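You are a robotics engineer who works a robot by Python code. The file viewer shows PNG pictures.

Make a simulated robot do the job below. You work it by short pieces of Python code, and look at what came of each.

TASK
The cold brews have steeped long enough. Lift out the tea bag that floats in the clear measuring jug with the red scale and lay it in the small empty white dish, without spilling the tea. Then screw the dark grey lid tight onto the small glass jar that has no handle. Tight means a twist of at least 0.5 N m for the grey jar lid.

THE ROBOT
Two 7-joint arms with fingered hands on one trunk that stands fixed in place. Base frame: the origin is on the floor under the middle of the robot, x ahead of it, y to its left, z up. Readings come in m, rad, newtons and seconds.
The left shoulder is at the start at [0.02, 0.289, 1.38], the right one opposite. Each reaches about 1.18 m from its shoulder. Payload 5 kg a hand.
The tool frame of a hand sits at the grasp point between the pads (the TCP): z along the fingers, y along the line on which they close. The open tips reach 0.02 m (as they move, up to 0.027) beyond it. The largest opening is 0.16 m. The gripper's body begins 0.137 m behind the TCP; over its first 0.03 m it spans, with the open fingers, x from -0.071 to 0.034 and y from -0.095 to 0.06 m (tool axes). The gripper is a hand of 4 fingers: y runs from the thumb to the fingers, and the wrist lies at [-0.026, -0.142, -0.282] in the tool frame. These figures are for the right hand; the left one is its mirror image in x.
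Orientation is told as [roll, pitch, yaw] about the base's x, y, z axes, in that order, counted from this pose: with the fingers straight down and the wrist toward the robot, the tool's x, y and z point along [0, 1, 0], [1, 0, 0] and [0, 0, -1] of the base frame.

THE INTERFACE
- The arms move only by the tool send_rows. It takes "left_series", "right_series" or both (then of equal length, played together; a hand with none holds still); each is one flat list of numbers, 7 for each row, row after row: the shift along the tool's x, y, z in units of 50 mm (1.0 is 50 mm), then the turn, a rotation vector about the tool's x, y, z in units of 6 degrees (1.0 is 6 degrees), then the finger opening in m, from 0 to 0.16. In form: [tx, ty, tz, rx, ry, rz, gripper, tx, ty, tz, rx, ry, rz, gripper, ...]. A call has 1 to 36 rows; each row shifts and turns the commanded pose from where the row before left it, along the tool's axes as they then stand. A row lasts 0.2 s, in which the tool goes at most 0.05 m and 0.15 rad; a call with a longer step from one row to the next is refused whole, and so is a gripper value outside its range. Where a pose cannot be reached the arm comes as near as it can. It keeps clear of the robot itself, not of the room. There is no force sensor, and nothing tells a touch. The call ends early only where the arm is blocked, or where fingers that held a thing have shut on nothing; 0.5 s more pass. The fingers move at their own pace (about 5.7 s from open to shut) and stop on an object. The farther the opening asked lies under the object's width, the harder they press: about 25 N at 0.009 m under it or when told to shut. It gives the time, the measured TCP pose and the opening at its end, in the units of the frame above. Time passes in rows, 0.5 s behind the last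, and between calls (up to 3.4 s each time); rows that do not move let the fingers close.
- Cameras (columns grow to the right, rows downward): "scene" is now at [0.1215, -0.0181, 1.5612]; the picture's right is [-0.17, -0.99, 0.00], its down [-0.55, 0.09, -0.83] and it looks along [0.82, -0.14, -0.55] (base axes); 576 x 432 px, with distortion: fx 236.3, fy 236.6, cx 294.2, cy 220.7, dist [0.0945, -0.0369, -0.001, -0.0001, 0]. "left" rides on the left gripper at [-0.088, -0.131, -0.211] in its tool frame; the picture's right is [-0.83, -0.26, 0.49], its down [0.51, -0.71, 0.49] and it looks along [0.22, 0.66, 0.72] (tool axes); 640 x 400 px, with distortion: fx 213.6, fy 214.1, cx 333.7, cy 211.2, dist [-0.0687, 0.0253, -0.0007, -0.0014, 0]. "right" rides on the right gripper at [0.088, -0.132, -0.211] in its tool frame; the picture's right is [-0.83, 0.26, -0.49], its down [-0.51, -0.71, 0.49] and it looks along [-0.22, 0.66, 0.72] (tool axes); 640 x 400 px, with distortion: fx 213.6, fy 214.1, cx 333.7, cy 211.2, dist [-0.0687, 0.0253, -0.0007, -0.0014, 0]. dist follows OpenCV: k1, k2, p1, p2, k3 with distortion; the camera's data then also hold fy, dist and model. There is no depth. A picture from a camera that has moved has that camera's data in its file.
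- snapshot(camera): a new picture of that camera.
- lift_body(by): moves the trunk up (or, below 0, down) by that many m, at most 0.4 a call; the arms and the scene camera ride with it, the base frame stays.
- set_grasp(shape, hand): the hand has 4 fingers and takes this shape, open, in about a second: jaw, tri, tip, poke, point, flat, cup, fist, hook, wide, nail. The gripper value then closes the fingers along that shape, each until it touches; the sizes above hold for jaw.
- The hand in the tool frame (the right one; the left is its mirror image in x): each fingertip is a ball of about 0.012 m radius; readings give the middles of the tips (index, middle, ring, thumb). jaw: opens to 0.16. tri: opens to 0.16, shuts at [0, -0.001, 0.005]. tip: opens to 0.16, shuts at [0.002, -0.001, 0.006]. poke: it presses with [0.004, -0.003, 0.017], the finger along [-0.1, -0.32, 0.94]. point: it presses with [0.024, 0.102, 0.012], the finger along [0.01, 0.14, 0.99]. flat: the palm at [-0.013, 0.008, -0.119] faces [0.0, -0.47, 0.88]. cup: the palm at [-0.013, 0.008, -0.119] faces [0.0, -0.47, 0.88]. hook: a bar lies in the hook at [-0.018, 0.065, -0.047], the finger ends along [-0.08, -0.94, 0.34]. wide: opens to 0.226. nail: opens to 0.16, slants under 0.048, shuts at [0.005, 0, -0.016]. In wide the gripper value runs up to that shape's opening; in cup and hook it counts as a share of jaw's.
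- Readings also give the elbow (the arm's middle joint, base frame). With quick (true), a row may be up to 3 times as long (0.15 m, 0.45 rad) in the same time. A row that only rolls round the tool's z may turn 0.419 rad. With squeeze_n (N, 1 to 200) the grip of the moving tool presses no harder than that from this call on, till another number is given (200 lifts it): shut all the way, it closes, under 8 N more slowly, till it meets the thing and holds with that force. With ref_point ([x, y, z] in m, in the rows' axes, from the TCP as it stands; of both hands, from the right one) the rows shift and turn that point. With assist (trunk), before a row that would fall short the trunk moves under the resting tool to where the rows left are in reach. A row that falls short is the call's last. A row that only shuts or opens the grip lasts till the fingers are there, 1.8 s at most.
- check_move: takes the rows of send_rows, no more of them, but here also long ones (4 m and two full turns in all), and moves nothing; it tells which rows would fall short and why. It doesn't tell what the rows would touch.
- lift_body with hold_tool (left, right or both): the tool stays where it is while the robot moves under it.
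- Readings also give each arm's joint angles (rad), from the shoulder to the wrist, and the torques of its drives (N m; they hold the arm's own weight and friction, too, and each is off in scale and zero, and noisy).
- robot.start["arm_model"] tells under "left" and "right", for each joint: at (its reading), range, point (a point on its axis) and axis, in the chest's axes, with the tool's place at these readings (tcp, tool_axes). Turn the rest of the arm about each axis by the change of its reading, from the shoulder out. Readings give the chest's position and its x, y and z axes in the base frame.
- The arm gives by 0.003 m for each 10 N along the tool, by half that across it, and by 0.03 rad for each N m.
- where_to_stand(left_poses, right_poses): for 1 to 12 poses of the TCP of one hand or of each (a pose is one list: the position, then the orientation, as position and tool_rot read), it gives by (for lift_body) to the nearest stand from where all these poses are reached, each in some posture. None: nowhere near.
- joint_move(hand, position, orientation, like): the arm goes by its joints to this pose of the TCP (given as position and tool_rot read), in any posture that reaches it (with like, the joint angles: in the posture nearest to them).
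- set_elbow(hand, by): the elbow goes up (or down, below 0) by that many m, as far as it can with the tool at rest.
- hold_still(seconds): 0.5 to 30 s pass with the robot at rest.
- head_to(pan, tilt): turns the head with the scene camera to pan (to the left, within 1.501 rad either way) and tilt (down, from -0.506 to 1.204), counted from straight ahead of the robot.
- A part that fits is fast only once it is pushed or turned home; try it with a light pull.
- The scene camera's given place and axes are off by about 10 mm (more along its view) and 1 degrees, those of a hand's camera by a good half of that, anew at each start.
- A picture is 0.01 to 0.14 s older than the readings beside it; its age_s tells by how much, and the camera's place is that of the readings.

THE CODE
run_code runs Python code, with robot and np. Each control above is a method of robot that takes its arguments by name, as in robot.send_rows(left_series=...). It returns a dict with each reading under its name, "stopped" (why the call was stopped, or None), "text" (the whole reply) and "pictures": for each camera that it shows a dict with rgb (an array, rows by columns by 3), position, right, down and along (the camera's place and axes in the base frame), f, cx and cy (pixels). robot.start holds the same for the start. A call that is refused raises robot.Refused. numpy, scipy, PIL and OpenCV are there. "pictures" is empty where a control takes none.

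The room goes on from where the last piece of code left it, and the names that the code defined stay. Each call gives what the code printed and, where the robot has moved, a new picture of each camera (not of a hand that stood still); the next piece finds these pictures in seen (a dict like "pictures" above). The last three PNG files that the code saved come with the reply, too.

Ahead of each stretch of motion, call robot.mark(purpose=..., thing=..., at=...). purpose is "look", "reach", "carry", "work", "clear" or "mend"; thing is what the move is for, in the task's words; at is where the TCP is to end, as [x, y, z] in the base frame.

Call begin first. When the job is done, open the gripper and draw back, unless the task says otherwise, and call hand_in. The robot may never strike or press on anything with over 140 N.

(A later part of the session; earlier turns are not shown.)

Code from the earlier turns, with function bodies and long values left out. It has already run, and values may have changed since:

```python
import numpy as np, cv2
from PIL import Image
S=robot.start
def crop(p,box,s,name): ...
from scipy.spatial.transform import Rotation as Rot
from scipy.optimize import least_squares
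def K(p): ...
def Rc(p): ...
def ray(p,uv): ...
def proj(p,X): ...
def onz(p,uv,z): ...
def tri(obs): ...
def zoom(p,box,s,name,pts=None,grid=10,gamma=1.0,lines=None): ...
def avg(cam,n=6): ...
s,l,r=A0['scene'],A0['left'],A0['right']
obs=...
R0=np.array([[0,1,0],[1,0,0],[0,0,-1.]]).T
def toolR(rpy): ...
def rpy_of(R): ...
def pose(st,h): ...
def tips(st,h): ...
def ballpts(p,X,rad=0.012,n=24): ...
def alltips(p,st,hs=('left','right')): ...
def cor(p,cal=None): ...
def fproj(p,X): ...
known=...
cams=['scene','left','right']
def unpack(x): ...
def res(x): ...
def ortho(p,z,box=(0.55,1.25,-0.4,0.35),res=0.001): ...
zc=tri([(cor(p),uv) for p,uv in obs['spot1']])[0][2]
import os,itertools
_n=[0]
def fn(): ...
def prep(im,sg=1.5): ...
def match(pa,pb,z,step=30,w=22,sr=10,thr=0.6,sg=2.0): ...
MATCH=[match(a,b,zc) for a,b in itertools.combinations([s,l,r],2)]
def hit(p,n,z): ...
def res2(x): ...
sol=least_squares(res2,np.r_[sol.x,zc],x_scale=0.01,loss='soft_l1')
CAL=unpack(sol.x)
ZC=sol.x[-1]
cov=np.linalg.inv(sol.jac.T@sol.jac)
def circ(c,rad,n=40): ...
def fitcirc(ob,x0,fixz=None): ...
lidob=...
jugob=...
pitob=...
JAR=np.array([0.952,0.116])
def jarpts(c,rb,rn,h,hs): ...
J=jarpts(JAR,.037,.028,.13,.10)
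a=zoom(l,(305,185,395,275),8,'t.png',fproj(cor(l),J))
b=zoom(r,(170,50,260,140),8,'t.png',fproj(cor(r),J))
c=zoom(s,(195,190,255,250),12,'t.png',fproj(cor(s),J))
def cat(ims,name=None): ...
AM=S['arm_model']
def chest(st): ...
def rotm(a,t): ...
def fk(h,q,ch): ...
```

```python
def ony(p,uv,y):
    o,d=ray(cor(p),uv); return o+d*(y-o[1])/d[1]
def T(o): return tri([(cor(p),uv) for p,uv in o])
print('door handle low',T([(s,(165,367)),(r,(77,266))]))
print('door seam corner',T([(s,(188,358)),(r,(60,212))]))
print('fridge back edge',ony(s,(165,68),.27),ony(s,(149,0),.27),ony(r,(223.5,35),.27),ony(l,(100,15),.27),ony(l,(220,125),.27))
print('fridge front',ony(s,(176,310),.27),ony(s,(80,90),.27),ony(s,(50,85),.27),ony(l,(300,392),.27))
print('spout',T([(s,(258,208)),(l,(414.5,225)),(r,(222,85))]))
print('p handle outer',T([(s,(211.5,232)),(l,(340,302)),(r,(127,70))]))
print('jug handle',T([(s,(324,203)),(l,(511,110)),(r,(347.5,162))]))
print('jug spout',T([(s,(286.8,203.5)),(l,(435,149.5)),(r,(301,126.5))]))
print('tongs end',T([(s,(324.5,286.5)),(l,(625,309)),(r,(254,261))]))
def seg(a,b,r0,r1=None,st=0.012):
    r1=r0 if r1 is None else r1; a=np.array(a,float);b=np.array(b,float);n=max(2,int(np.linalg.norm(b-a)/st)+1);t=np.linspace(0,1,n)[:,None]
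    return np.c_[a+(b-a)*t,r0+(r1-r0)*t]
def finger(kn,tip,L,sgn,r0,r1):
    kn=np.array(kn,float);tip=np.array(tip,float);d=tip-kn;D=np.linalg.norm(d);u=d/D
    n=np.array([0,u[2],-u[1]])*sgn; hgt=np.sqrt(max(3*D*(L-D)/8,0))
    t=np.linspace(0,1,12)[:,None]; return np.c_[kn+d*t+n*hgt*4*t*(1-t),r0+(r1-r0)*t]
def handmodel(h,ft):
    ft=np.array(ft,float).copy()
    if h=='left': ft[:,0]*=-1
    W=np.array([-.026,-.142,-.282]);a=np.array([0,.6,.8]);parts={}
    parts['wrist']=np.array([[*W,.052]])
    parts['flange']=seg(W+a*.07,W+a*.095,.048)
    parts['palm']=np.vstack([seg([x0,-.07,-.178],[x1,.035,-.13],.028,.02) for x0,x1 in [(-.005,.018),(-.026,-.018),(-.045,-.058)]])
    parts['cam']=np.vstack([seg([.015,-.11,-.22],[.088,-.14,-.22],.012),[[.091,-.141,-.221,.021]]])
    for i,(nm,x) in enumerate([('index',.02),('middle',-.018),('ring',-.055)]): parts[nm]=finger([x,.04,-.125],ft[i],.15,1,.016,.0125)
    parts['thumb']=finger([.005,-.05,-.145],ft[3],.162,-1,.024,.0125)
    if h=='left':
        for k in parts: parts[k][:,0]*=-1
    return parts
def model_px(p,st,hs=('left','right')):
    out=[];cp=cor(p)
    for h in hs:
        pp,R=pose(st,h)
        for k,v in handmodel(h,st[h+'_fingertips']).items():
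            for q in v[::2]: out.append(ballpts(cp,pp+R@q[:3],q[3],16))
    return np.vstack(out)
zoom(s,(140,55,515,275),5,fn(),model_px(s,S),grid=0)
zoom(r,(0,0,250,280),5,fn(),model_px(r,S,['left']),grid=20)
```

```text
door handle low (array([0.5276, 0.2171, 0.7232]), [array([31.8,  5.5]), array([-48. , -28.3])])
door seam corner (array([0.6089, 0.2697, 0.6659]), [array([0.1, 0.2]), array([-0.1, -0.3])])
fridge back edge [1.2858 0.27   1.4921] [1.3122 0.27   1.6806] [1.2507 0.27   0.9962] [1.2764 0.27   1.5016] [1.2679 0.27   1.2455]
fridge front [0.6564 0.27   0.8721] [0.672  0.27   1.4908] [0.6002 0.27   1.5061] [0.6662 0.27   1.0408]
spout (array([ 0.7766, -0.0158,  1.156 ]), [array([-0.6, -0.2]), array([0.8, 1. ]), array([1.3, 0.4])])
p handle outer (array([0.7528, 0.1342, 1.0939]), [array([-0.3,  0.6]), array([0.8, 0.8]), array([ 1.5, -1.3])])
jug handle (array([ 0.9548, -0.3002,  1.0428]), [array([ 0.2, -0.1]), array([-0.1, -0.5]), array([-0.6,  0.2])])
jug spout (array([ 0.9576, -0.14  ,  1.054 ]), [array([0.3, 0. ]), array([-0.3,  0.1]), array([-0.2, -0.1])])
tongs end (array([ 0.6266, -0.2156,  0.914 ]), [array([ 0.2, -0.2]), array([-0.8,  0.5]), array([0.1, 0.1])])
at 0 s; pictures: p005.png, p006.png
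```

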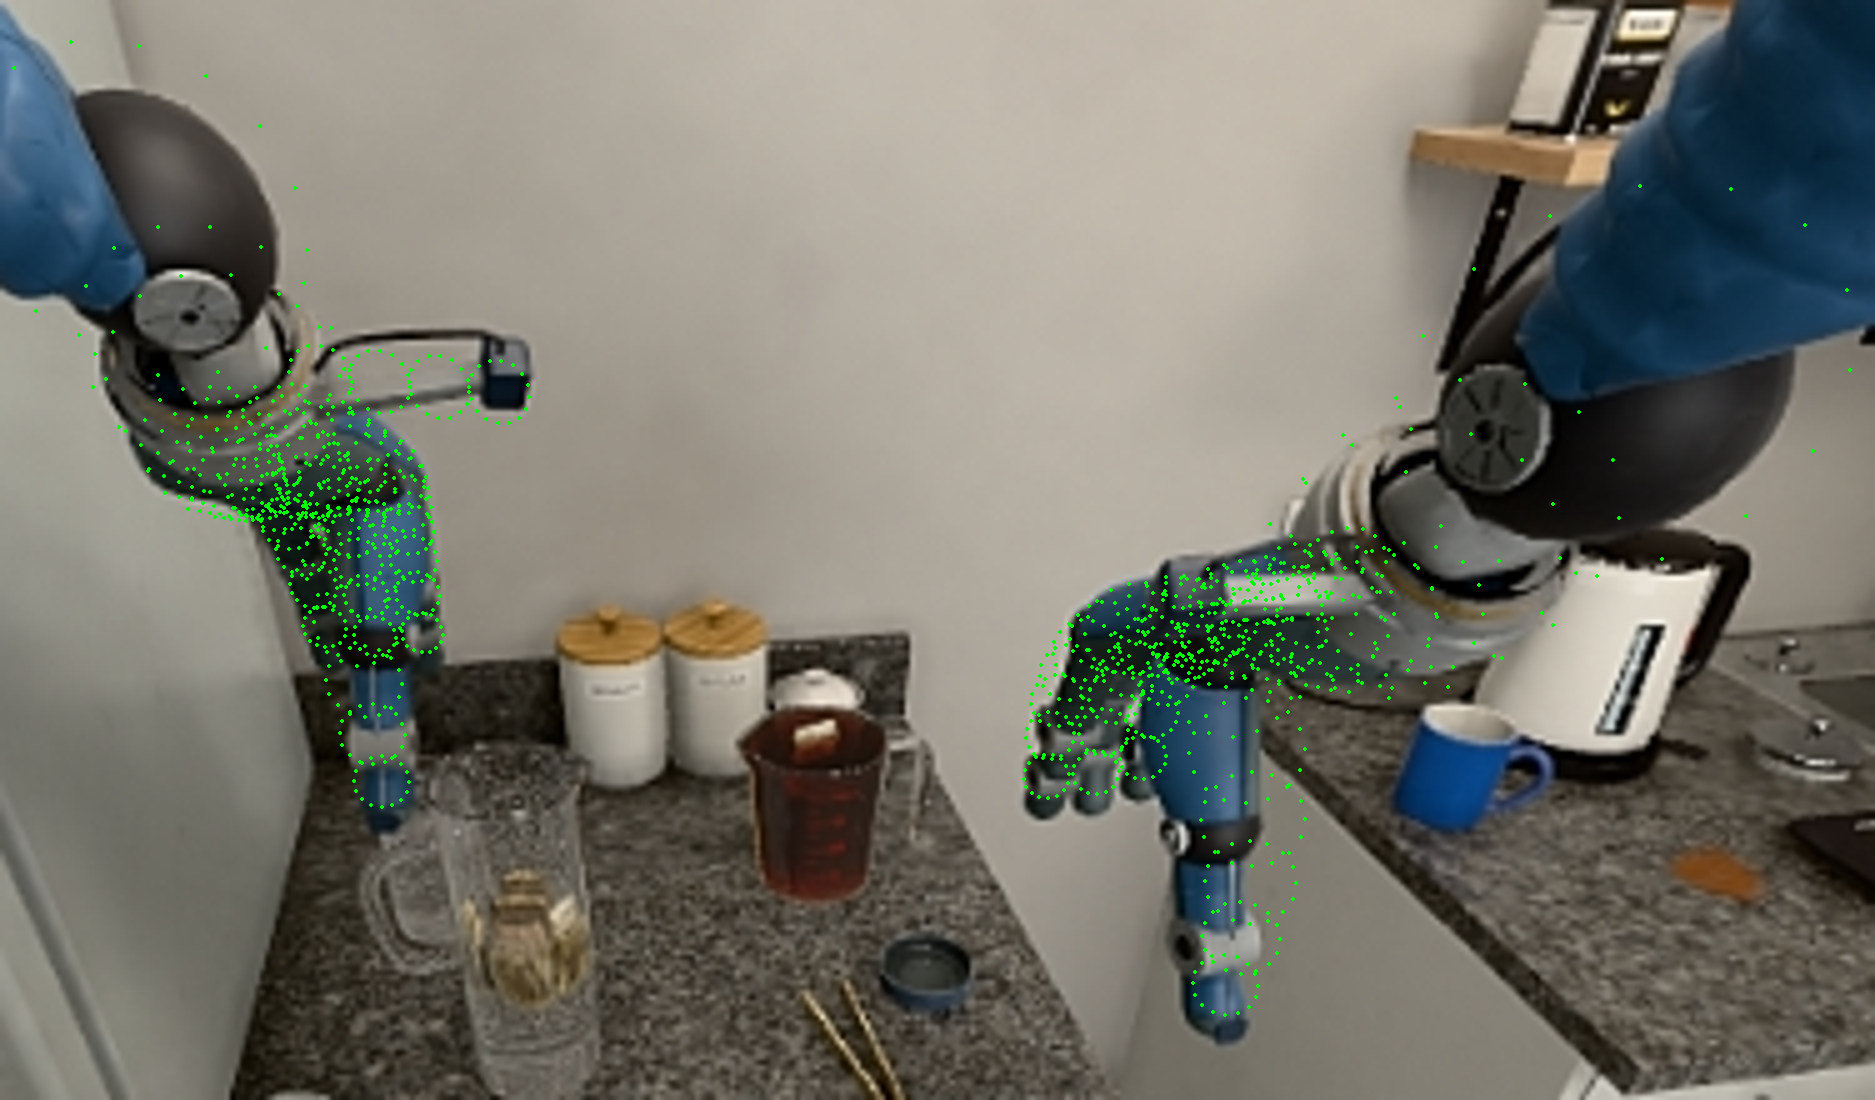

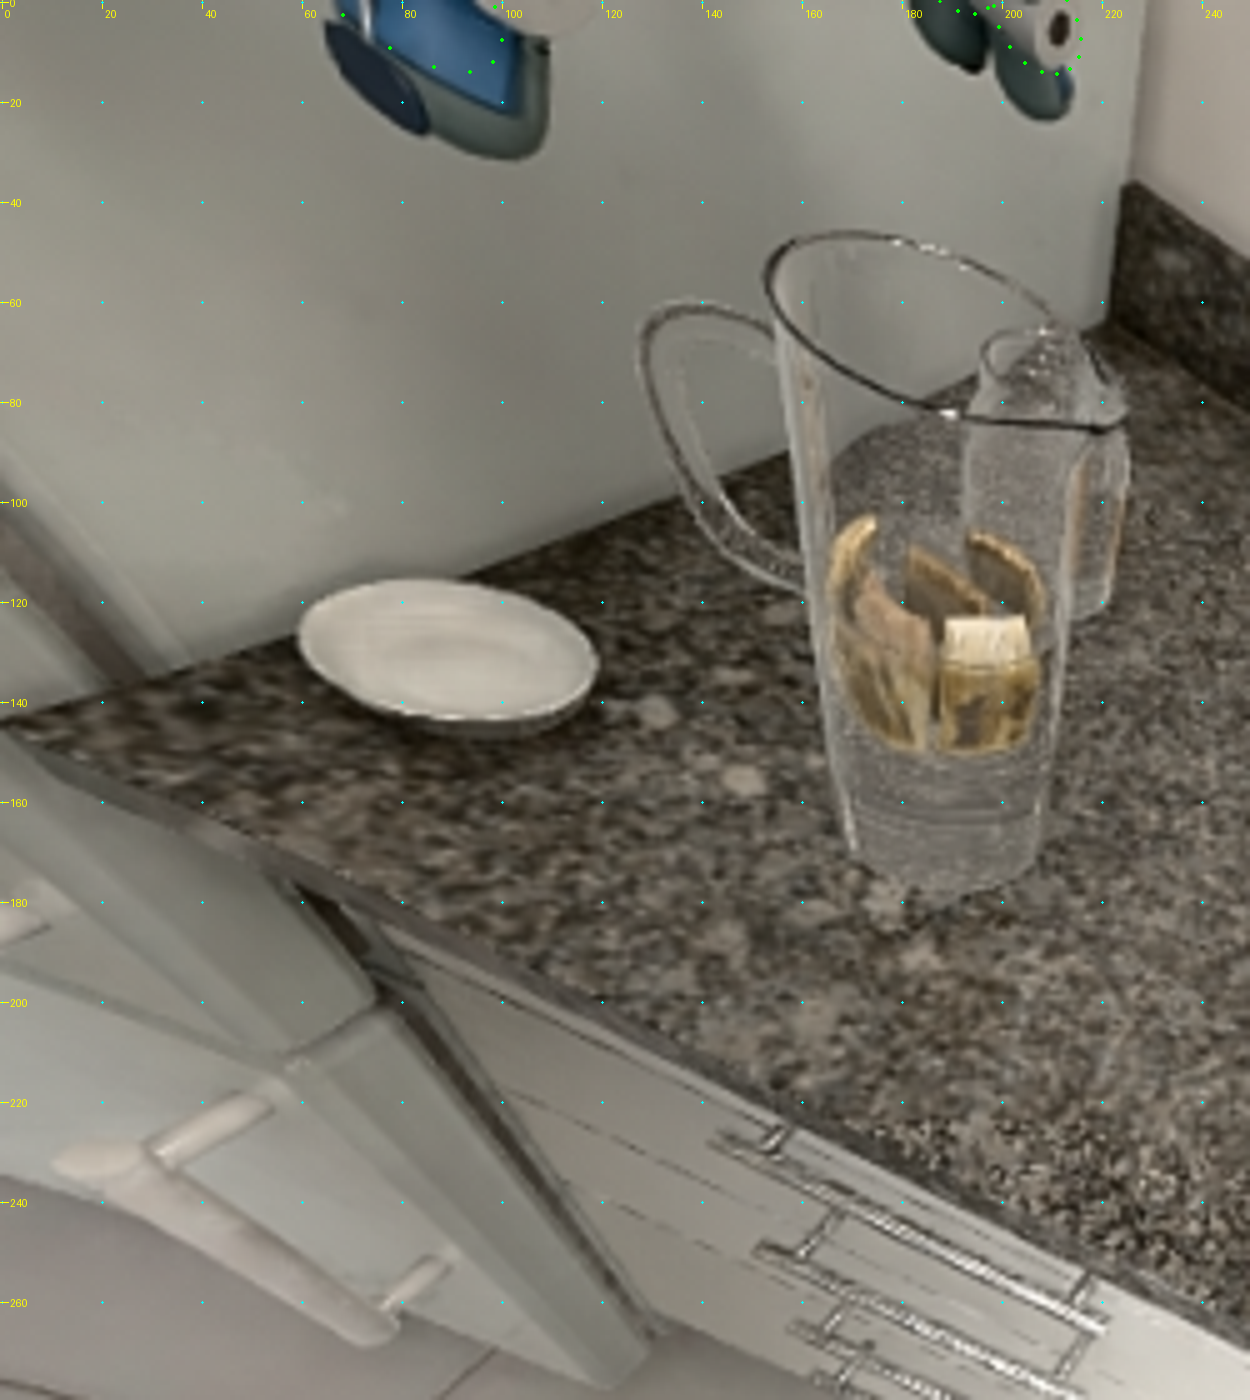

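```python
JAR=np.array([0.953,0.117]); JARH=0.132
def sd_box(X,lo,hi):
    lo=np.array(lo);hi=np.array(hi);q=np.maximum(lo-X,X-hi);return np.linalg.norm(np.maximum(q,0),axis=1)+np.minimum(q.max(1),0)
def sd_cyl(X,c,rad,z0,z1):
    q=np.c_[np.linalg.norm(X[:,:2]-c,axis=1)-rad,np.maximum(z0-X[:,2],X[:,2]-z1)];return np.linalg.norm(np.maximum(q,0),axis=1)+np.minimum(q.max(1),0)
def sd_sph(X,Q): return (np.linalg.norm(X[:,None]-Q[None,:,:3],axis=2)-Q[None,:,3]).min(1)
PH=np.vstack([seg(a,b,.009) for a,b in zip([[.76,.085,1.13],[.756,.11,1.135],[.753,.128,1.11],[.754,.124,1.06],[.757,.105,1.02]],[[.756,.11,1.135],[.753,.128,1.11],[.754,.124,1.06],[.757,.105,1.02],[.761,.08,1.0]])])
SP=seg([.775,-.008,1.15],[.772,.005,1.12],.012)
ENV={'counter':lambda X:sd_box(X,[.615,-.372,0],[1.3,.26,ZC]),
'fridge':lambda X:np.minimum(sd_box(X,[.595,.263,0],[1.3,1,2]),sd_box(X,[.53,.31,.4],[.6,.37,1.1])),
'wall':lambda X:1.225-X[:,0],
'pitcher':lambda X:np.minimum(sd_cyl(X,[.767,.039],.048,ZC,1.162),sd_sph(X,SP)),
'phandle':lambda X:sd_sph(X,PH),
'jug':lambda X:np.minimum(sd_cyl(X,[.959,-.2086],.06,ZC,1.056),sd_box(X,[.945,-.305,.95],[.968,-.138,1.056])),
'canist':lambda X:np.minimum(sd_cyl(X,[1.175,-.05],.05,ZC,1.087),sd_cyl(X,[1.174,-.152],.05,ZC,1.087)),
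'dish':lambda X:sd_cyl(X,[.7085,.208],.041,ZC,.931),
'tongs':lambda X:sd_box(X,[.62,-.222,ZC],[.81,-.163,.919]),
'jar':lambda X:sd_cyl(X,JAR,.038,ZC,ZC+JARH),
}
def world_hand(h,p,R,ft):
    return {k:np.c_[p+v[:,:3]@R.T,v[:,3]] for k,v in handmodel(h,ft).items()}
def clear(parts,skip=(),n=4):
    names=[k for k,v in parts.items() for _ in v];Q=np.vstack(list(parts.values()));out=[]
    for e,f in ENV.items():
        if e in skip: continue
        d=f(Q[:,:3])-Q[:,3];i=d.argmin();out.append((round(float(d[i]),3),e,names[i]))
    return sorted(out)[:n]
def ftips(w,ring=None):
    y=w/2+.012; return np.array([[.011,y,.006],[-.019,y,.006],[-.048,y if ring is None else ring,0],[0,-y,.004]])
def mir(ft): ft=np.array(ft).copy(); ft[:,0]*=-1; return ft
rad=np.radians
def Rz(d): return rotm([0,0,1],rad(d))
def Ry(d): return rotm([0,1,0],rad(d))
def Rx(d): return rotm([1,0,0],rad(d))
def Rdown(yaw,tilt=0,side=0): return Rz(yaw)@Rx(side)@Ry(-tilt)@R0   # tilt: fingers point forward
def Rside(phi,dn): return Rz(phi-90)@Rx(90-dn)@R0  # right hand, index on top, fingers toward azimuth phi
SH={'right':np.array([.019,-.289,1.379]),'left':np.array([.019,.289,1.379])}
def wrist(h,p,R): return p+R@np.array([-.026 if h=='right' else .026,-.1425,-.282])
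for phi in [80,90,95,100]:
  for dn in [25,30,35,40,45]:
    R=Rside(phi,dn);p=np.r_[JAR,0.972];w=wrist('right',p,R)
    print(phi,dn,'reach',np.linalg.norm((w-SH['right'])[:2]).round(3),np.linalg.norm(w-SH['right']).round(3),clear(world_hand('right',p,R,ftips(.10)),['jar'],3))
for yaw in [20,30,40]:
  for tilt in [25,35,45]:
    R=Rdown(yaw,tilt);p=np.array([.705,.206,.955]);w=wrist('right',p,R)
    print('dish',yaw,tilt,np.linalg.norm(w-SH['right']).round(3),clear(world_hand('right',p,R,ftips(.01,.05)),[],4))
```

```text
80 25 reach 0.766 0.827 [(-0.018, 'pitcher', 'cam'), (0.007, 'counter', 'ring'), (0.074, 'phandle', 'thumb')]
80 30 reach 0.77 0.822 [(-0.022, 'pitcher', 'cam'), (0.009, 'counter', 'ring'), (0.067, 'phandle', 'cam')]
80 35 reach 0.774 0.819 [(-0.014, 'pitcher', 'cam'), (0.011, 'counter', 'ring'), (0.059, 'phandle', 'cam')]
80 40 reach 0.78 0.818 [(-0.012, 'pitcher', 'cam'), (0.014, 'counter', 'ring'), (0.053, 'phandle', 'cam')]
80 45 reach 0.786 0.818 [(-0.01, 'pitcher', 'cam'), (0.017, 'counter', 'ring'), (0.051, 'phandle', 'cam')]
90 25 reach 0.804 0.862 [(0.007, 'counter', 'ring'), (0.019, 'pitcher', 'cam'), (0.045, 'jug', 'flange')]
90 30 reach 0.805 0.855 [(0.009, 'counter', 'ring'), (0.011, 'pitcher', 'cam'), (0.05, 'jug', 'flange')]
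90 35 reach 0.808 0.85 [(0.002, 'pitcher', 'cam'), (0.011, 'counter', 'ring'), (0.058, 'jug', 'flange')]
90 40 reach 0.81 0.847 [(0.002, 'pitcher', 'cam'), (0.014, 'counter', 'ring'), (0.067, 'jug', 'flange')]
90 45 reach 0.814 0.844 [(0.008, 'pitcher', 'cam'), (0.017, 'counter', 'ring'), (0.071, 'phandle', 'cam')]
95 25 reach 0.825 0.882 [(0.007, 'counter', 'ring'), (0.022, 'jug', 'wrist'), (0.038, 'pitcher', 'cam')]
95 30 reach 0.826 0.875 [(0.009, 'counter', 'ring'), (0.028, 'pitcher', 'cam'), (0.032, 'jug', 'flange')]
95 35 reach 0.827 0.869 [(0.011, 'counter', 'ring'), (0.017, 'pitcher', 'cam'), (0.041, 'jug', 'flange')]
95 40 reach 0.828 0.864 [(0.011, 'pitcher', 'cam'), (0.014, 'counter', 'ring'), (0.052, 'jug', 'flange')]
95 45 reach 0.83 0.86 [(0.012, 'pitcher', 'cam'), (0.017, 'counter', 'ring'), (0.065, 'jug', 'flange')]
100 25 reach 0.848 0.904 [(-0.004, 'jug', 'wrist'), (0.007, 'counter', 'ring'), (0.049, 'pitcher', 'thumb')]
100 30 reach 0.848 0.896 [(0.009, 'counter', 'ring'), (0.01, 'jug', 'wrist'), (0.045, 'pitcher', 'cam')]
100 35 reach 0.848 0.889 [(0.011, 'counter', 'ring'), (0.025, 'jug', 'flange'), (0.033, 'pitcher', 'cam')]
100 40 reach 0.848 0.883 [(0.014, 'counter', 'ring'), (0.023, 'pitcher', 'cam'), (0.038, 'jug', 'flange')]
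100 45 reach 0.848 0.878 [(0.017, 'counter', 'ring'), (0.019, 'pitcher', 'cam'), (0.053, 'jug', 'flange')]
dish 20 25 0.643 [(0.001, 'dish', 'thumb'), (0.015, 'phandle', 'ring'), (0.019, 'fridge', 'index'), (0.023, 'counter', 'thumb')]
dish 20 35 0.636 [(-0.002, 'dish', 'thumb'), (0.017, 'phandle', 'ring'), (0.021, 'counter', 'thumb'), (0.023, 'fridge', 'index')]
dish 20 45 0.642 [(-0.003, 'dish', 'thumb'), (0.019, 'counter', 'thumb'), (0.02, 'phandle', 'ring'), (0.026, 'fridge', 'index')]
dish 30 25 0.639 [(0.001, 'dish', 'thumb'), (0.015, 'fridge', 'index'), (0.015, 'phandle', 'palm'), (0.023, 'counter', 'thumb')]
dish 30 35 0.629 [(-0.002, 'dish', 'thumb'), (0.017, 'phandle', 'ring'), (0.02, 'fridge', 'index'), (0.021, 'counter', 'thumb')]
dish 30 45 0.634 [(-0.003, 'dish', 'thumb'), (0.019, 'counter', 'thumb'), (0.019, 'phandle', 'ring'), (0.025, 'fridge', 'index')]
dish 40 25 0.644 [(0.001, 'dish', 'thumb'), (0.007, 'phandle', 'palm'), (0.012, 'fridge', 'index'), (0.023, 'counter', 'thumb')]
dish 40 35 0.635 [(-0.002, 'dish', 'thumb'), (0.015, 'phandle', 'ring'), (0.019, 'fridge', 'index'), (0.021, 'counter', 'thumb')]
dish 40 45 0.64 [(-0.003, 'dish', 'thumb'), (0.016, 'phandle', 'ring'), (0.019, 'counter', 'thumb'), (0.024, 'fridge', 'index')]
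at 0 s; pictures: none, as the robot has not moved
```

```python
from scipy.interpolate import PchipInterpolator, CubicSpline
from scipy.spatial.transform import RotationSpline
ST=dict(S)
CMD={h:[np.array(S[h+'_position']),toolR([0,0,0]),0.16] for h in ['left','right']}
def ease(u,a=0.25,b=None):
    b=a if b is None else b
    t=np.linspace(0,1,401);v=np.minimum(1,np.minimum((t+1e-9)/max(a,1e-9),(1-t+1e-9)/max(b,1e-9)));v=.5-.5*np.cos(np.pi*v);v=.12+.88*v
    c=np.r_[0,np.cumsum((v[1:]+v[:-1])/2)];return np.interp(u,t,c/c[-1])
def path(start,wps,n,a=.25,b=None,rw=0.2):
    ps=np.array([start[0]]+[w[0] for w in wps],float);Rs=Rot.from_matrix(np.array([start[1]]+[w[1] for w in wps]))
    d=np.hypot(np.linalg.norm(np.diff(ps,axis=0),axis=1),rw*(Rs[:-1].inv()*Rs[1:]).magnitude())+1e-6
    k=np.r_[0,np.cumsum(d)]/d.sum();u=ease(np.arange(1,n+1)/n,a,b)
    Pp=PchipInterpolator(k,ps)(u)
    q=Rs.as_quat()
    for i in range(1,len(q)):
        if q[i]@q[i-1]<0:q[i]*=-1
    Q=CubicSpline(k,q,bc_type='natural')(u)
    return [(Pp[i],Rot.from_quat(Q[i]).as_matrix()) for i in range(n)]
def rows(h,poses,g=None,start=None):
    p,R=(CMD[h] if start is None else start)[:2]
    g=CMD[h][2] if g is None else g; g=np.broadcast_to(g,len(poses)); out=[]
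    for (p2,R2),gi in zip(poses,g):
        out+=list(R.T@(p2-p)/.05)+list(Rot.from_matrix(R.T@R2).as_rotvec()/rad(6))+[gi];p,R=p2,R2
    return [float(x) for x in out]
def show(st,hs=('left','right')):
    print('t',st.get('time'),'stopped',st.get('stopped'))
    for h in hs:
        p,R=pose(st,h)
        print(h,p,'rpy',np.degrees(st[h+'_tool_rot']).round(1),'err mm',((p-CMD[h][0])*1000).round(1),'rot err',Rot.from_matrix(R@CMD[h][1].T).as_rotvec().round(4),'open',st[h+'_opening'])
        print('   tips',st[h+'_fingertips'],'\n   q',st[h+'_joint angles'],'tau',st[h+'_joint torques'],'elbow',st[h+'_elbow'])
    print('chest',st['chest position'])
LOG=[]
def upd(o):
    global ST
    ST={**ST,**{k:v for k,v in o.items() if k!='pictures'}};LOG.append(ST);return o
def go(left=None,right=None,gl=None,gr=None,quiet=False,**kw):
    a={}
    if left is not None:a['left_series']=rows('left',left,gl)
    if right is not None:a['right_series']=rows('right',right,gr)
    o=upd(robot.send_rows(**a,**kw))
    for h,ps in (('left',left),('right',right)):
        if ps is not None: CMD[h]=[ps[-1][0].copy(),ps[-1][1].copy(),a[h+'_series'][-1]]
    extra=[x for x in o['text'].split('\n') if not x.startswith(('left_','right_','time','trunk travel','chest','head pan'))]
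    if extra: print(extra)
    if not quiet or o['stopped']: show(ST,[h for h,ps in (('left',left),('right',right)) if ps is not None])
    return o
def chk(left=None,right=None):
    a={}
    if left is not None:a['left_series']=rows('left',left)
    if right is not None:a['right_series']=rows('right',right)
    return robot.check_move(**a)['text']
def pathclear(h,poses,ft,skip=(),n=5):
    best={}
    for i,(p,R) in enumerate(poses):
        for d,e,nm in clear(world_hand(h,p,R,ft),skip,20):
            if e not in best or d<best[e][0]:best[e]=(d,e,nm,i)
    return sorted(best.values())[:n]
BAG=np.array([.972,-.208,1.059])
Pp=path(CMD['right'],[([.86,-.232,1.16],Rdown(11)),(BAG+[0,0,.055],Rdown(16))],20)
print(chk(right=Pp+[(BAG-[0,0,.015],Rdown(16))]))
print(BAG-[0,0,.015]+np.array(S['right_fingertips'])@Rdown(16).T)
print(pathclear('right',Pp,ftips(.16)))
```

```text
every row is in reach
right fingertips at the last pose, as now bent (base frame): [[1.055, -0.171, 1.041], [1.064, -0.2, 1.04], [1.073, -0.228, 1.046], [0.881, -0.233, 1.043]]
[[ 1.0569 -0.1725  1.0388]
 [ 1.066  -0.2013  1.0379]
 [ 1.0747 -0.2283  1.0439]
 [ 0.8831 -0.2334  1.0419]]
[(0.045, 'jug', 'thumb', 19), (0.059, 'canist', 'index', 19), (0.132, 'wall', 'ring', 19), (0.187, 'counter', 'index', 19), (0.192, 'tongs', 'thumb', 19)]
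at 0 s; pictures: scene
```

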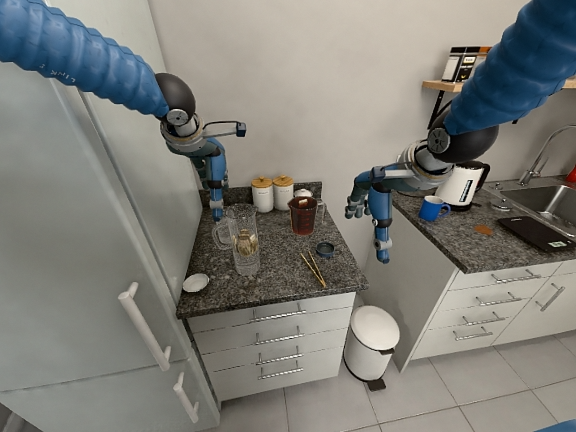

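```python
robot.mark(purpose='reach',thing='tea bag in the measuring jug',at=[0.972,-0.208,1.056])
o=upd(robot.set_grasp(shape='tip',hand='right')); print(o['text'])
o=go(right=Pp,gr=0.04)
```

```text
time: 0.9
left_position: [0.7808, 0.0951, 1.2014]
left_tool_rot: [0.002, 0.001, 0.003]
left_opening: 0.1597
left_shape: jaw
left_fingertips: [[-0.0105, 0.0911, 0.0056], [0.0188, 0.0915, 0.0062], [0.0478, 0.0927, -0.0006], [-0.0001, -0.0933, 0.0034]]
left_joint angles: [2.346, 0.239, 0.682, 1.632, 1.686, 0.712, -1.861]
left_joint torques: [63.54, 2.02, 16.9, -10.68, -2.02, -1.89, 0.4]
left_elbow: [0.3534, 0.3733, 1.6691]
right_position: [0.577, -0.2903, 1.177]
right_tool_rot: [0.002, 0.003, -0.001]
right_opening: 0.1519
right_shape: tip
right_fingertips: [[0.0003, 0.0912, 0.0037], [-0.0162, -0.0051, -0.0658], [-0.045, -0.0112, -0.0834], [0.0001, -0.0925, 0.0021]]
right_joint angles: [2.854, 0.026, -0.058, 2.304, -0.269, 0.106, 0.213]
right_joint torques: [23.95, -0.39, 1.26, -15.2, 0.34, 2.9, 0.25]
right_elbow: [0.1793, -0.3023, 1.7958]
trunk travel left (down, up): [-0.381, 0.309]
chest position: [0.0085, -0.001, 1.3785]
chest axes: [[1.0, 0.0, -0.0071], [0.0, 1.0, 0.0005], [0.0071, -0.0005, 1.0]]
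head pan, tilt: [-0.169, 0.579]
["right joints allow a turn about the tool's z of: [1.047, -0.349]"]
t 5.7 stopped None
right [ 0.972  -0.2064  1.1133] rpy [ 0.2  0.2 15.7] err mm [ 0.   1.6 -0.7] rot err [ 0.0018  0.0047 -0.0053] open 0.0436
   tips [[0.005, 0.032, 0.0056], [-0.0175, -0.0057, -0.0727], [-0.045, -0.0113, -0.0874], [-0.0004, -0.0341, 0.0043]] 
   q [1.99, 0.131, 0.361, 0.867, -0.325, -0.536, -0.138] tau [45.4, 1.19, 6.47, -21.56, 0.64, 2.85, 0.36] elbow [0.4403, -0.3368, 1.5322]
chest [0.0133, 0.0002, 1.3785]
at 6 s; pictures: scene, right
```

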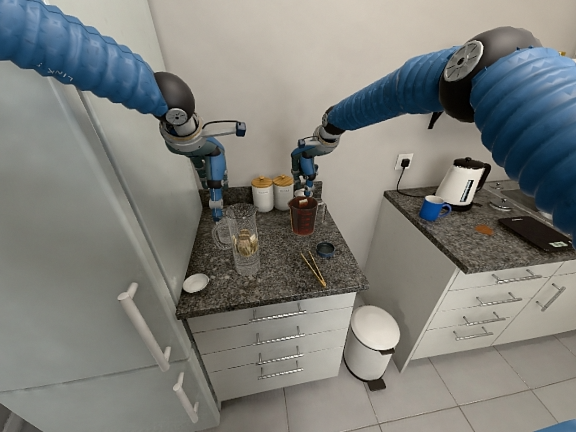

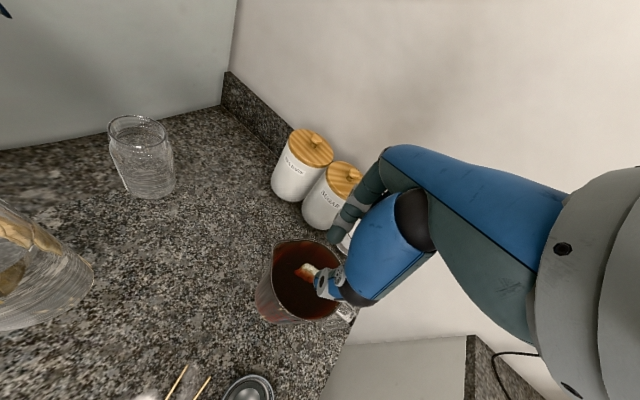

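```python
def avg(cam,n=3):
    ps=[robot.snapshot(camera=cam)['pictures'][cam] for i in range(n)]
    p=dict(ps[-1]); p['rgb']=np.mean([q['rgb'].astype(float) for q in ps],0); p['cam']=cam; return p
def snap(): return [avg(c) for c in cams]
s1,l1,r1=snap(); ST1=ST
for a,b in [(r1,l1),(r1,s1),(r1,r),(r1,l),(l1,s1)]:
    m=match(a,b,ZC); d=hit(cor(a),m[2],ZC)-hit(cor(b),m[3],ZC); print(len(d),np.median(d,0),d.std(0))
zoom(r1,(245,200,365,330),9,fn(),alltips(cor(r1),ST,['right']))
zoom(l1,(410,30,540,170),8,fn(),alltips(cor(l1),ST,['right']))
zoom(r1,(95,100,195,210),10,fn())
```

```text
125 [-0.002  -0.0012  0.    ] [0.0006 0.0007 0.    ]
76 [ 0.     -0.0015  0.    ] [0.0009 0.0005 0.    ]
117 [-0.0001 -0.0014  0.    ] [0.0004 0.0003 0.    ]
127 [-0.0001 -0.0014  0.    ] [0.0005 0.0007 0.    ]
130 [ 0.0019 -0.0003  0.    ] [0.0008 0.0008 0.    ]
at 6 s; pictures: p007.png, p008.png, p009.png
```

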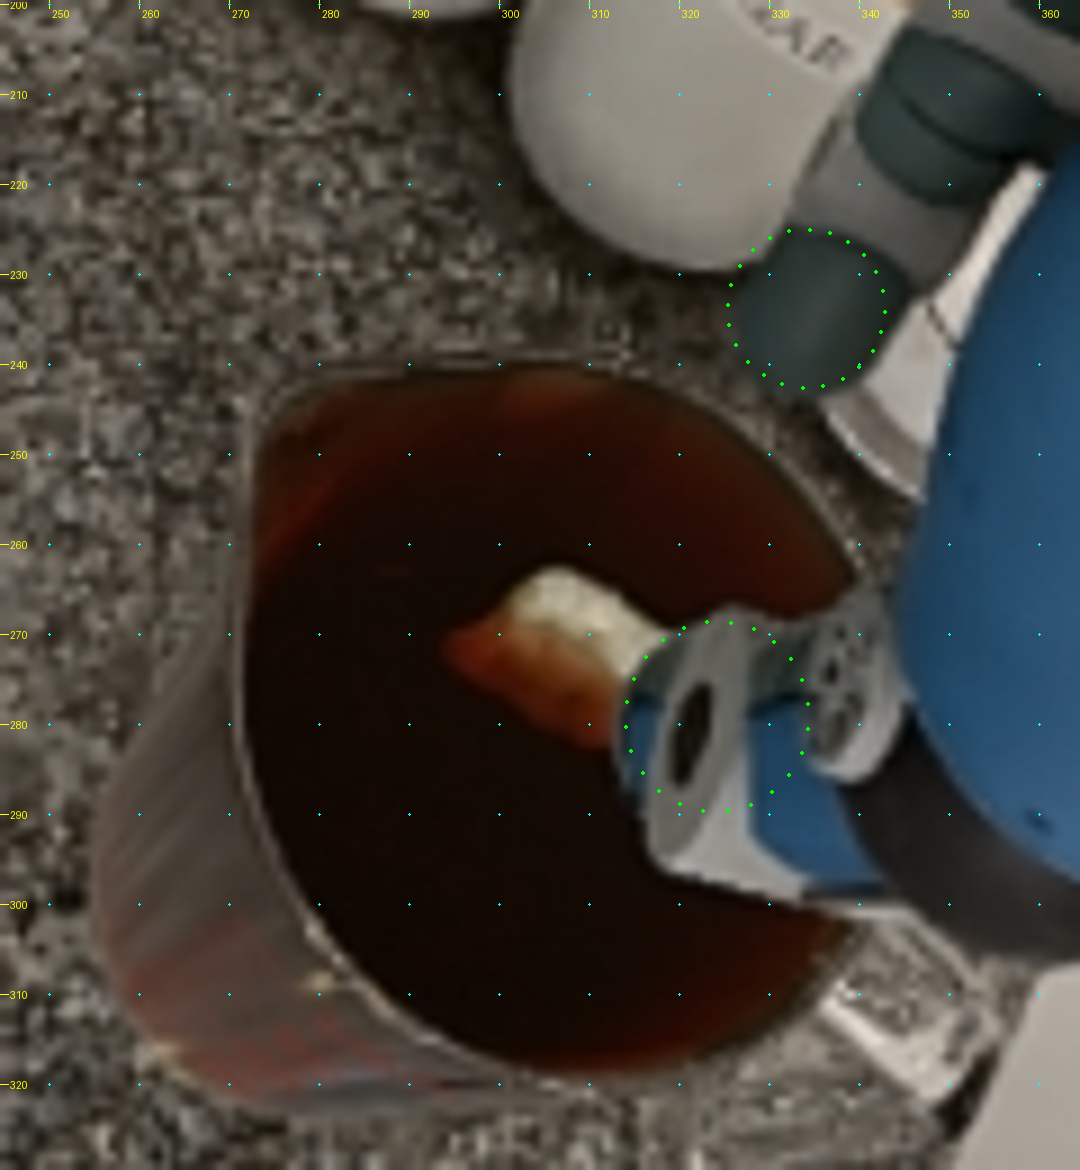

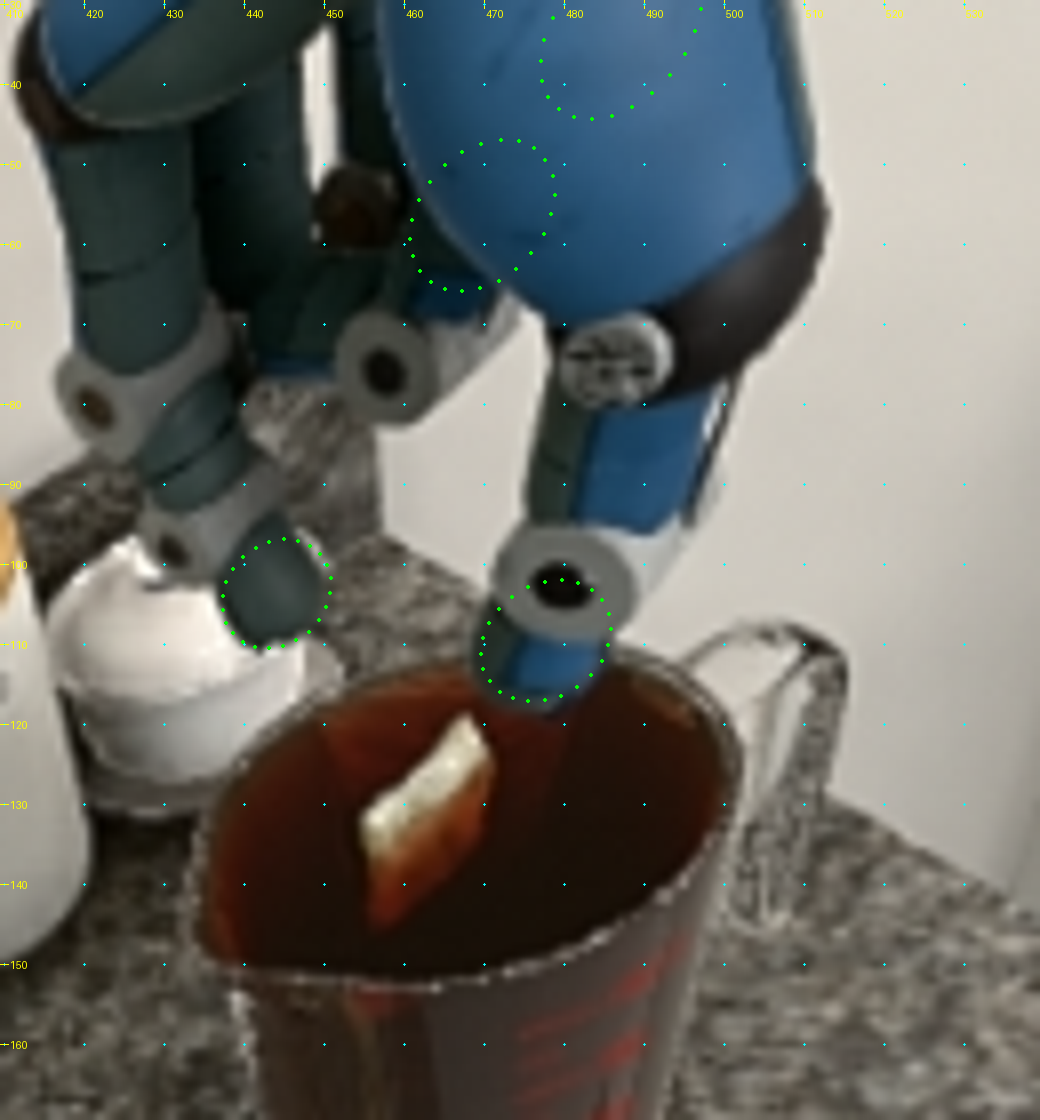

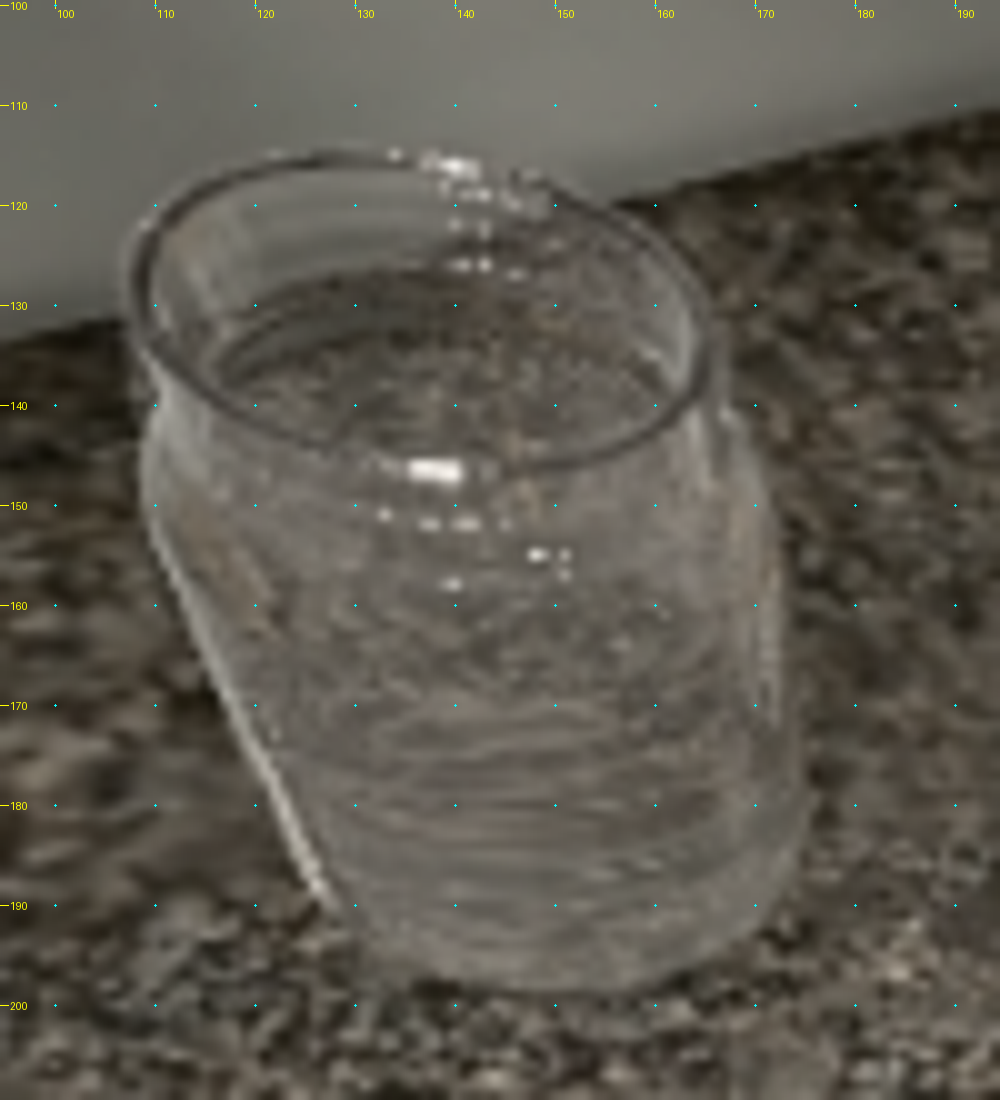

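```python
print('bag top L',T([(r1,(305,263.5)),(l1,(454.8,131.8)),(r,(318,134.5))]))
print('bag water L',T([(r1,(299.5,268.5)),(l1,(456,137.5)),(r,(316,139)),(s,(298.5,203))]))
jarob=[(r1,[(108.7,128),(110.5,122),(117,117.3),(128,115.3),(140,116.2),(152,120),(161,126),(165,134),(162,141),(156,145),(148,146.3),(126,143.3),(117,139.7),(111,134)]),
(l,[(325.3,212.5),(322,221),(343,223),(338,205.7)]),(r,[(196.5,70),(208,66),(200,66.5),(219,73.5)])]
print('jar rim',fitcirc(jarob,[.95,.117,1.04,.03]))
print('jar base',fitcirc([(r1,[(131,194),(138,197),(146,198.5),(155,198.5),(163,196),(170,191.5),(174,186)])],[.95,.117,ZC,.03],ZC+.003))
B=np.vstack([np.linspace([.9669,-.1902,z],[.977,-.2254,z],8) for z in (1.059,1.045)])
J=jarpts(JAR,.037,.031,.132,.10)
cat([zoom(r1,(275,240,345,310),10,'t.png',fproj(cor(r1),B)),zoom(r1,(95,100,195,210),8,'t.png',fproj(cor(r1),J))])
```

```text
bag top L (array([ 0.9671, -0.1909,  1.0576]), [array([-0.2, -1.5]), array([0.9, 0.5]), array([ 0.4, -0. ])])
bag water L (array([ 0.9623, -0.1906,  1.0464]), [array([ 0.3, -1.8]), array([1.3, 0.2]), array([-0. , -0.8]), array([0.3, 0.5])])
jar rim (array([0.9519, 0.1171, 1.0373, 0.0309]), np.float64(0.005128657960700216))
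jar base (array([0.9511, 0.1177, 0.9117, 0.0381]), np.float64(0.0004942308511009658))
at 6 s; pictures: p010.png
```

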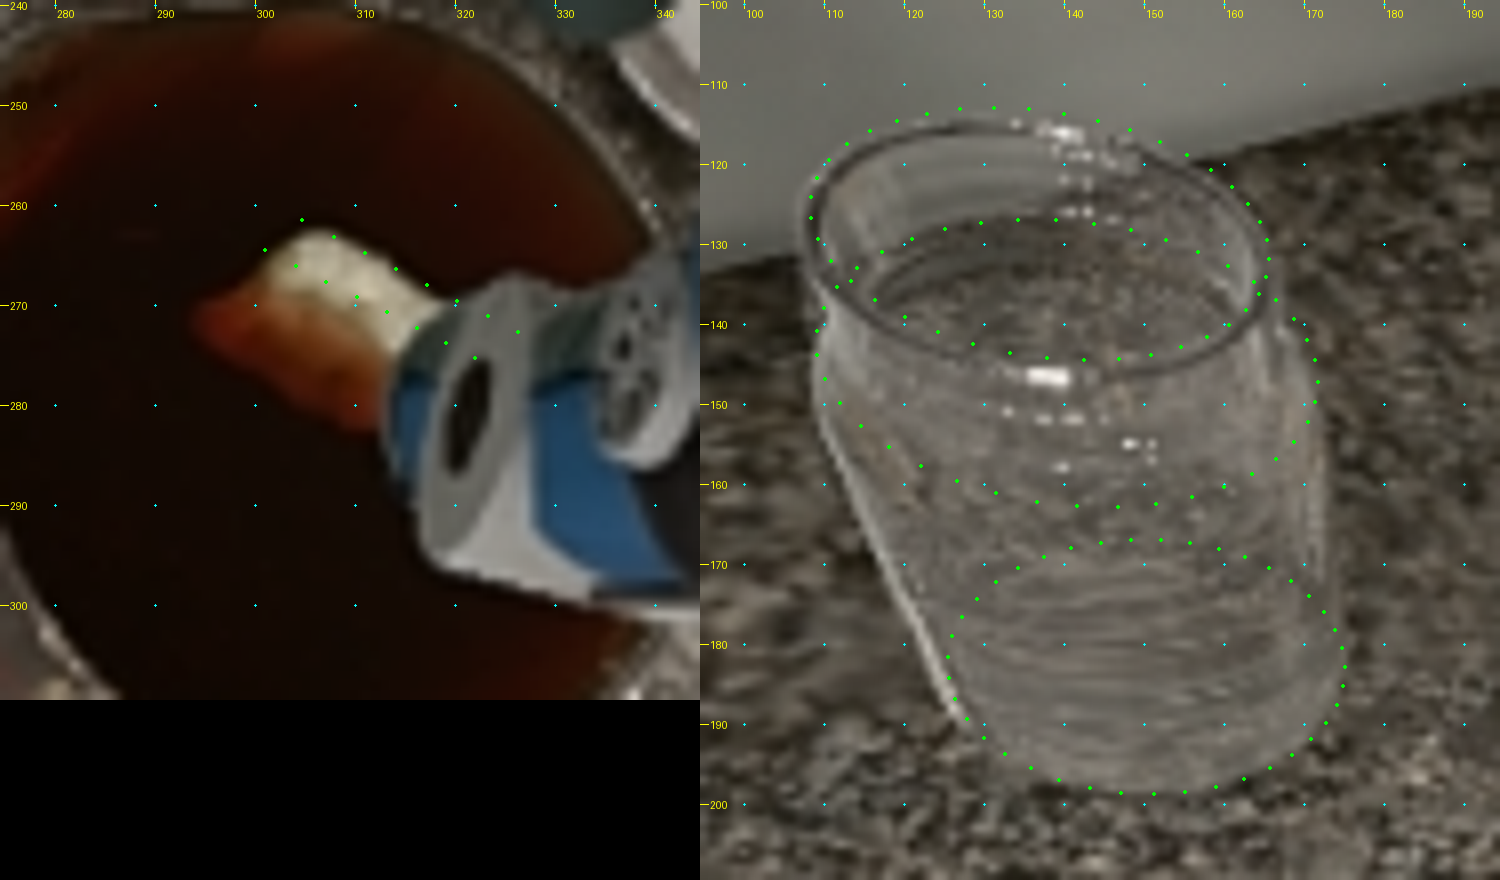

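```python
G=np.array([.970,-.212,1.055])
Pd=path(CMD['right'],[(G,Rdown(16))],9,a=.4,b=.5)
o=go(right=Pd,gr=0.025,squeeze_n=8)
s2,l2,r2=snap()
cat([zoom(r2,(275,200,385,310),8,'t.png',alltips(cor(r2),ST,['right'])),zoom(l2,(420,80,520,180),8,'t.png',alltips(cor(l2),ST,['right']))])
```

```text
["right joints allow a turn about the tool's z of: [1.222, -0.349]"]
t 8.2 stopped None
right [ 0.9697 -0.2105  1.0556] rpy [ 0.2  0.1 15.7] err mm [-0.3  1.5  0.6] rot err [ 0.0023  0.0027 -0.0053] open 0.0249
   tips [[0.0049, 0.0263, 0.0069], [-0.0183, -0.0065, -0.0745], [-0.045, -0.0113, -0.0874], [0.0003, -0.0259, 0.0049]] 
   q [1.923, 0.134, 0.353, 0.878, -0.325, -0.457, -0.148] tau [45.21, 0.24, 6.66, -20.82, 0.67, 2.79, 0.35] elbow [0.4483, -0.3396, 1.5023]
chest [0.0133, 0.0001, 1.3786]
at 8 s; pictures: scene, right, p011.png
```

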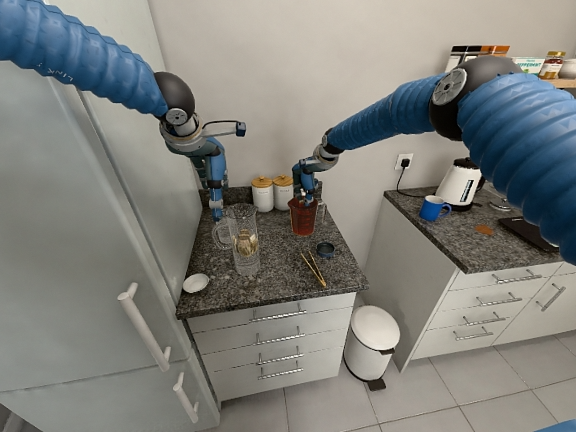

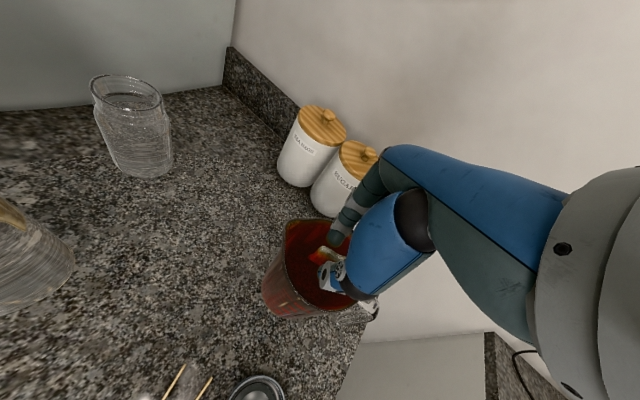

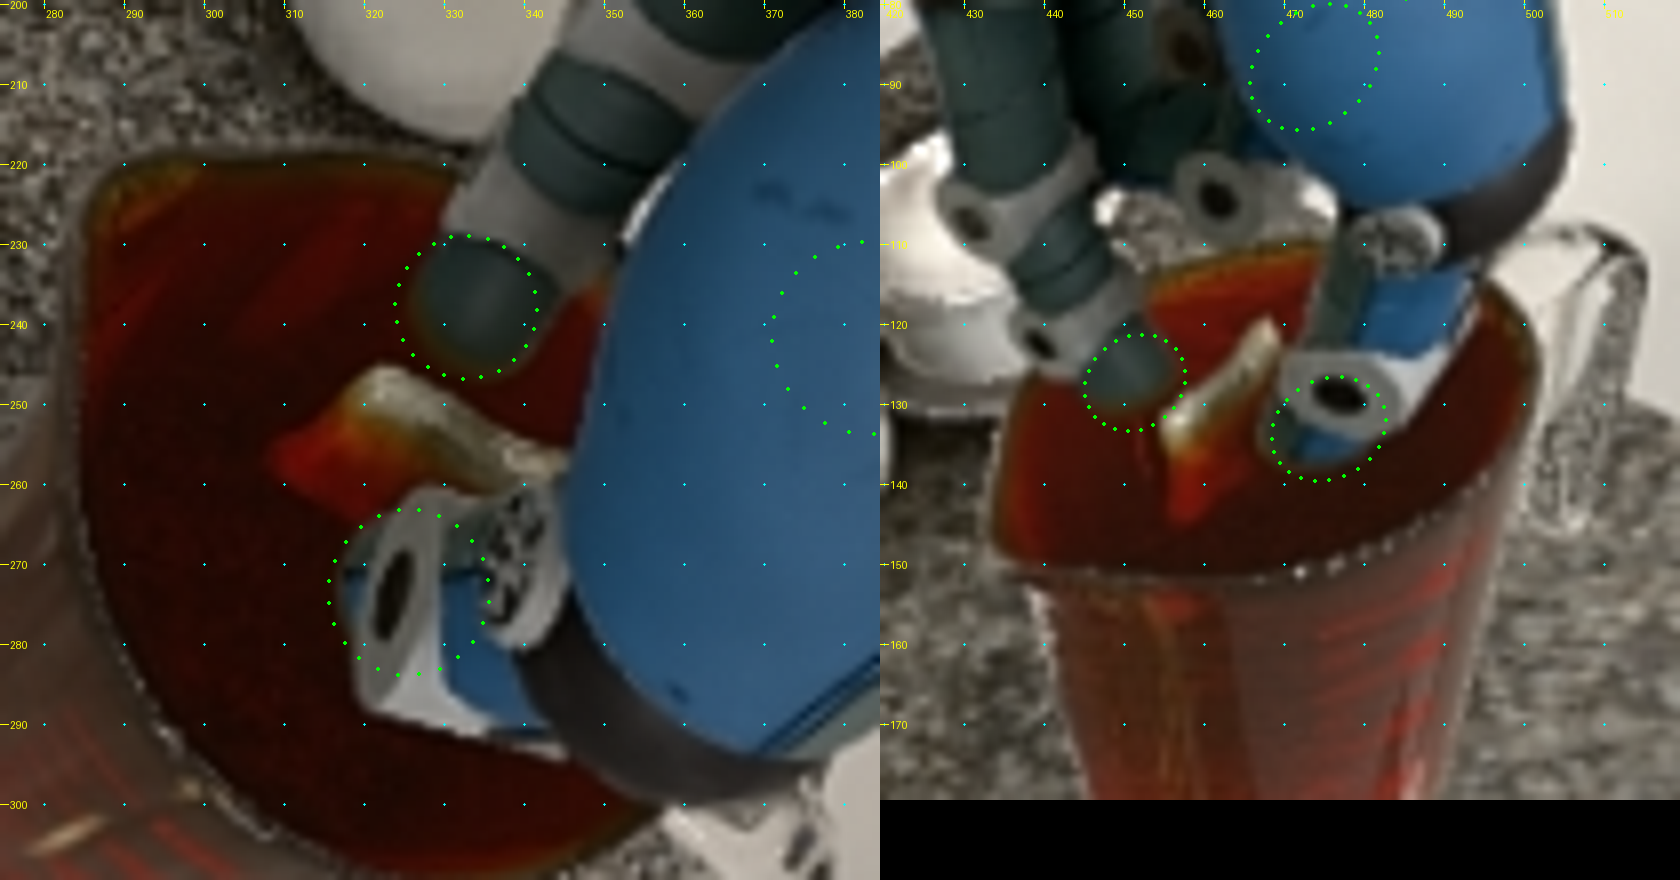

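```python
def stay(h,n=1): return [(CMD[h][0].copy(),CMD[h][1].copy())]*n
o=go(right=stay('right',2),gr=0.0,squeeze_n=8)
s2,l2,r2=snap()
cat([zoom(r2,(255,200,385,330),7,'t.png',alltips(cor(r2),ST,['right'])),zoom(l2,(410,80,530,210),7,'t.png',alltips(cor(l2),ST,['right']))])
```

```text
["right joints allow a turn about the tool's z of: [1.222, -0.349]"]
t 11.2 stopped None
right [ 0.9675 -0.2102  1.0567] rpy [ 0.2  0.1 15.7] err mm [-2.5  1.8  1.7] rot err [ 0.0023  0.0027 -0.0053] open 0.0001
   tips [[0.004, 0.0094, 0.0068], [-0.0149, -0.0047, -0.0921], [-0.046, -0.0076, -0.1038], [-0.0007, -0.0162, 0.0047]] 
   q [1.93, 0.136, 0.351, 0.89, -0.325, -0.452, -0.147] tau [45.16, 1.04, 6.52, -20.71, 0.65, 2.85, 0.36] elbow [0.4457, -0.3384, 1.5072]
chest [0.0131, 0.0001, 1.3786]
at 11 s; pictures: scene, right, p012.png
```

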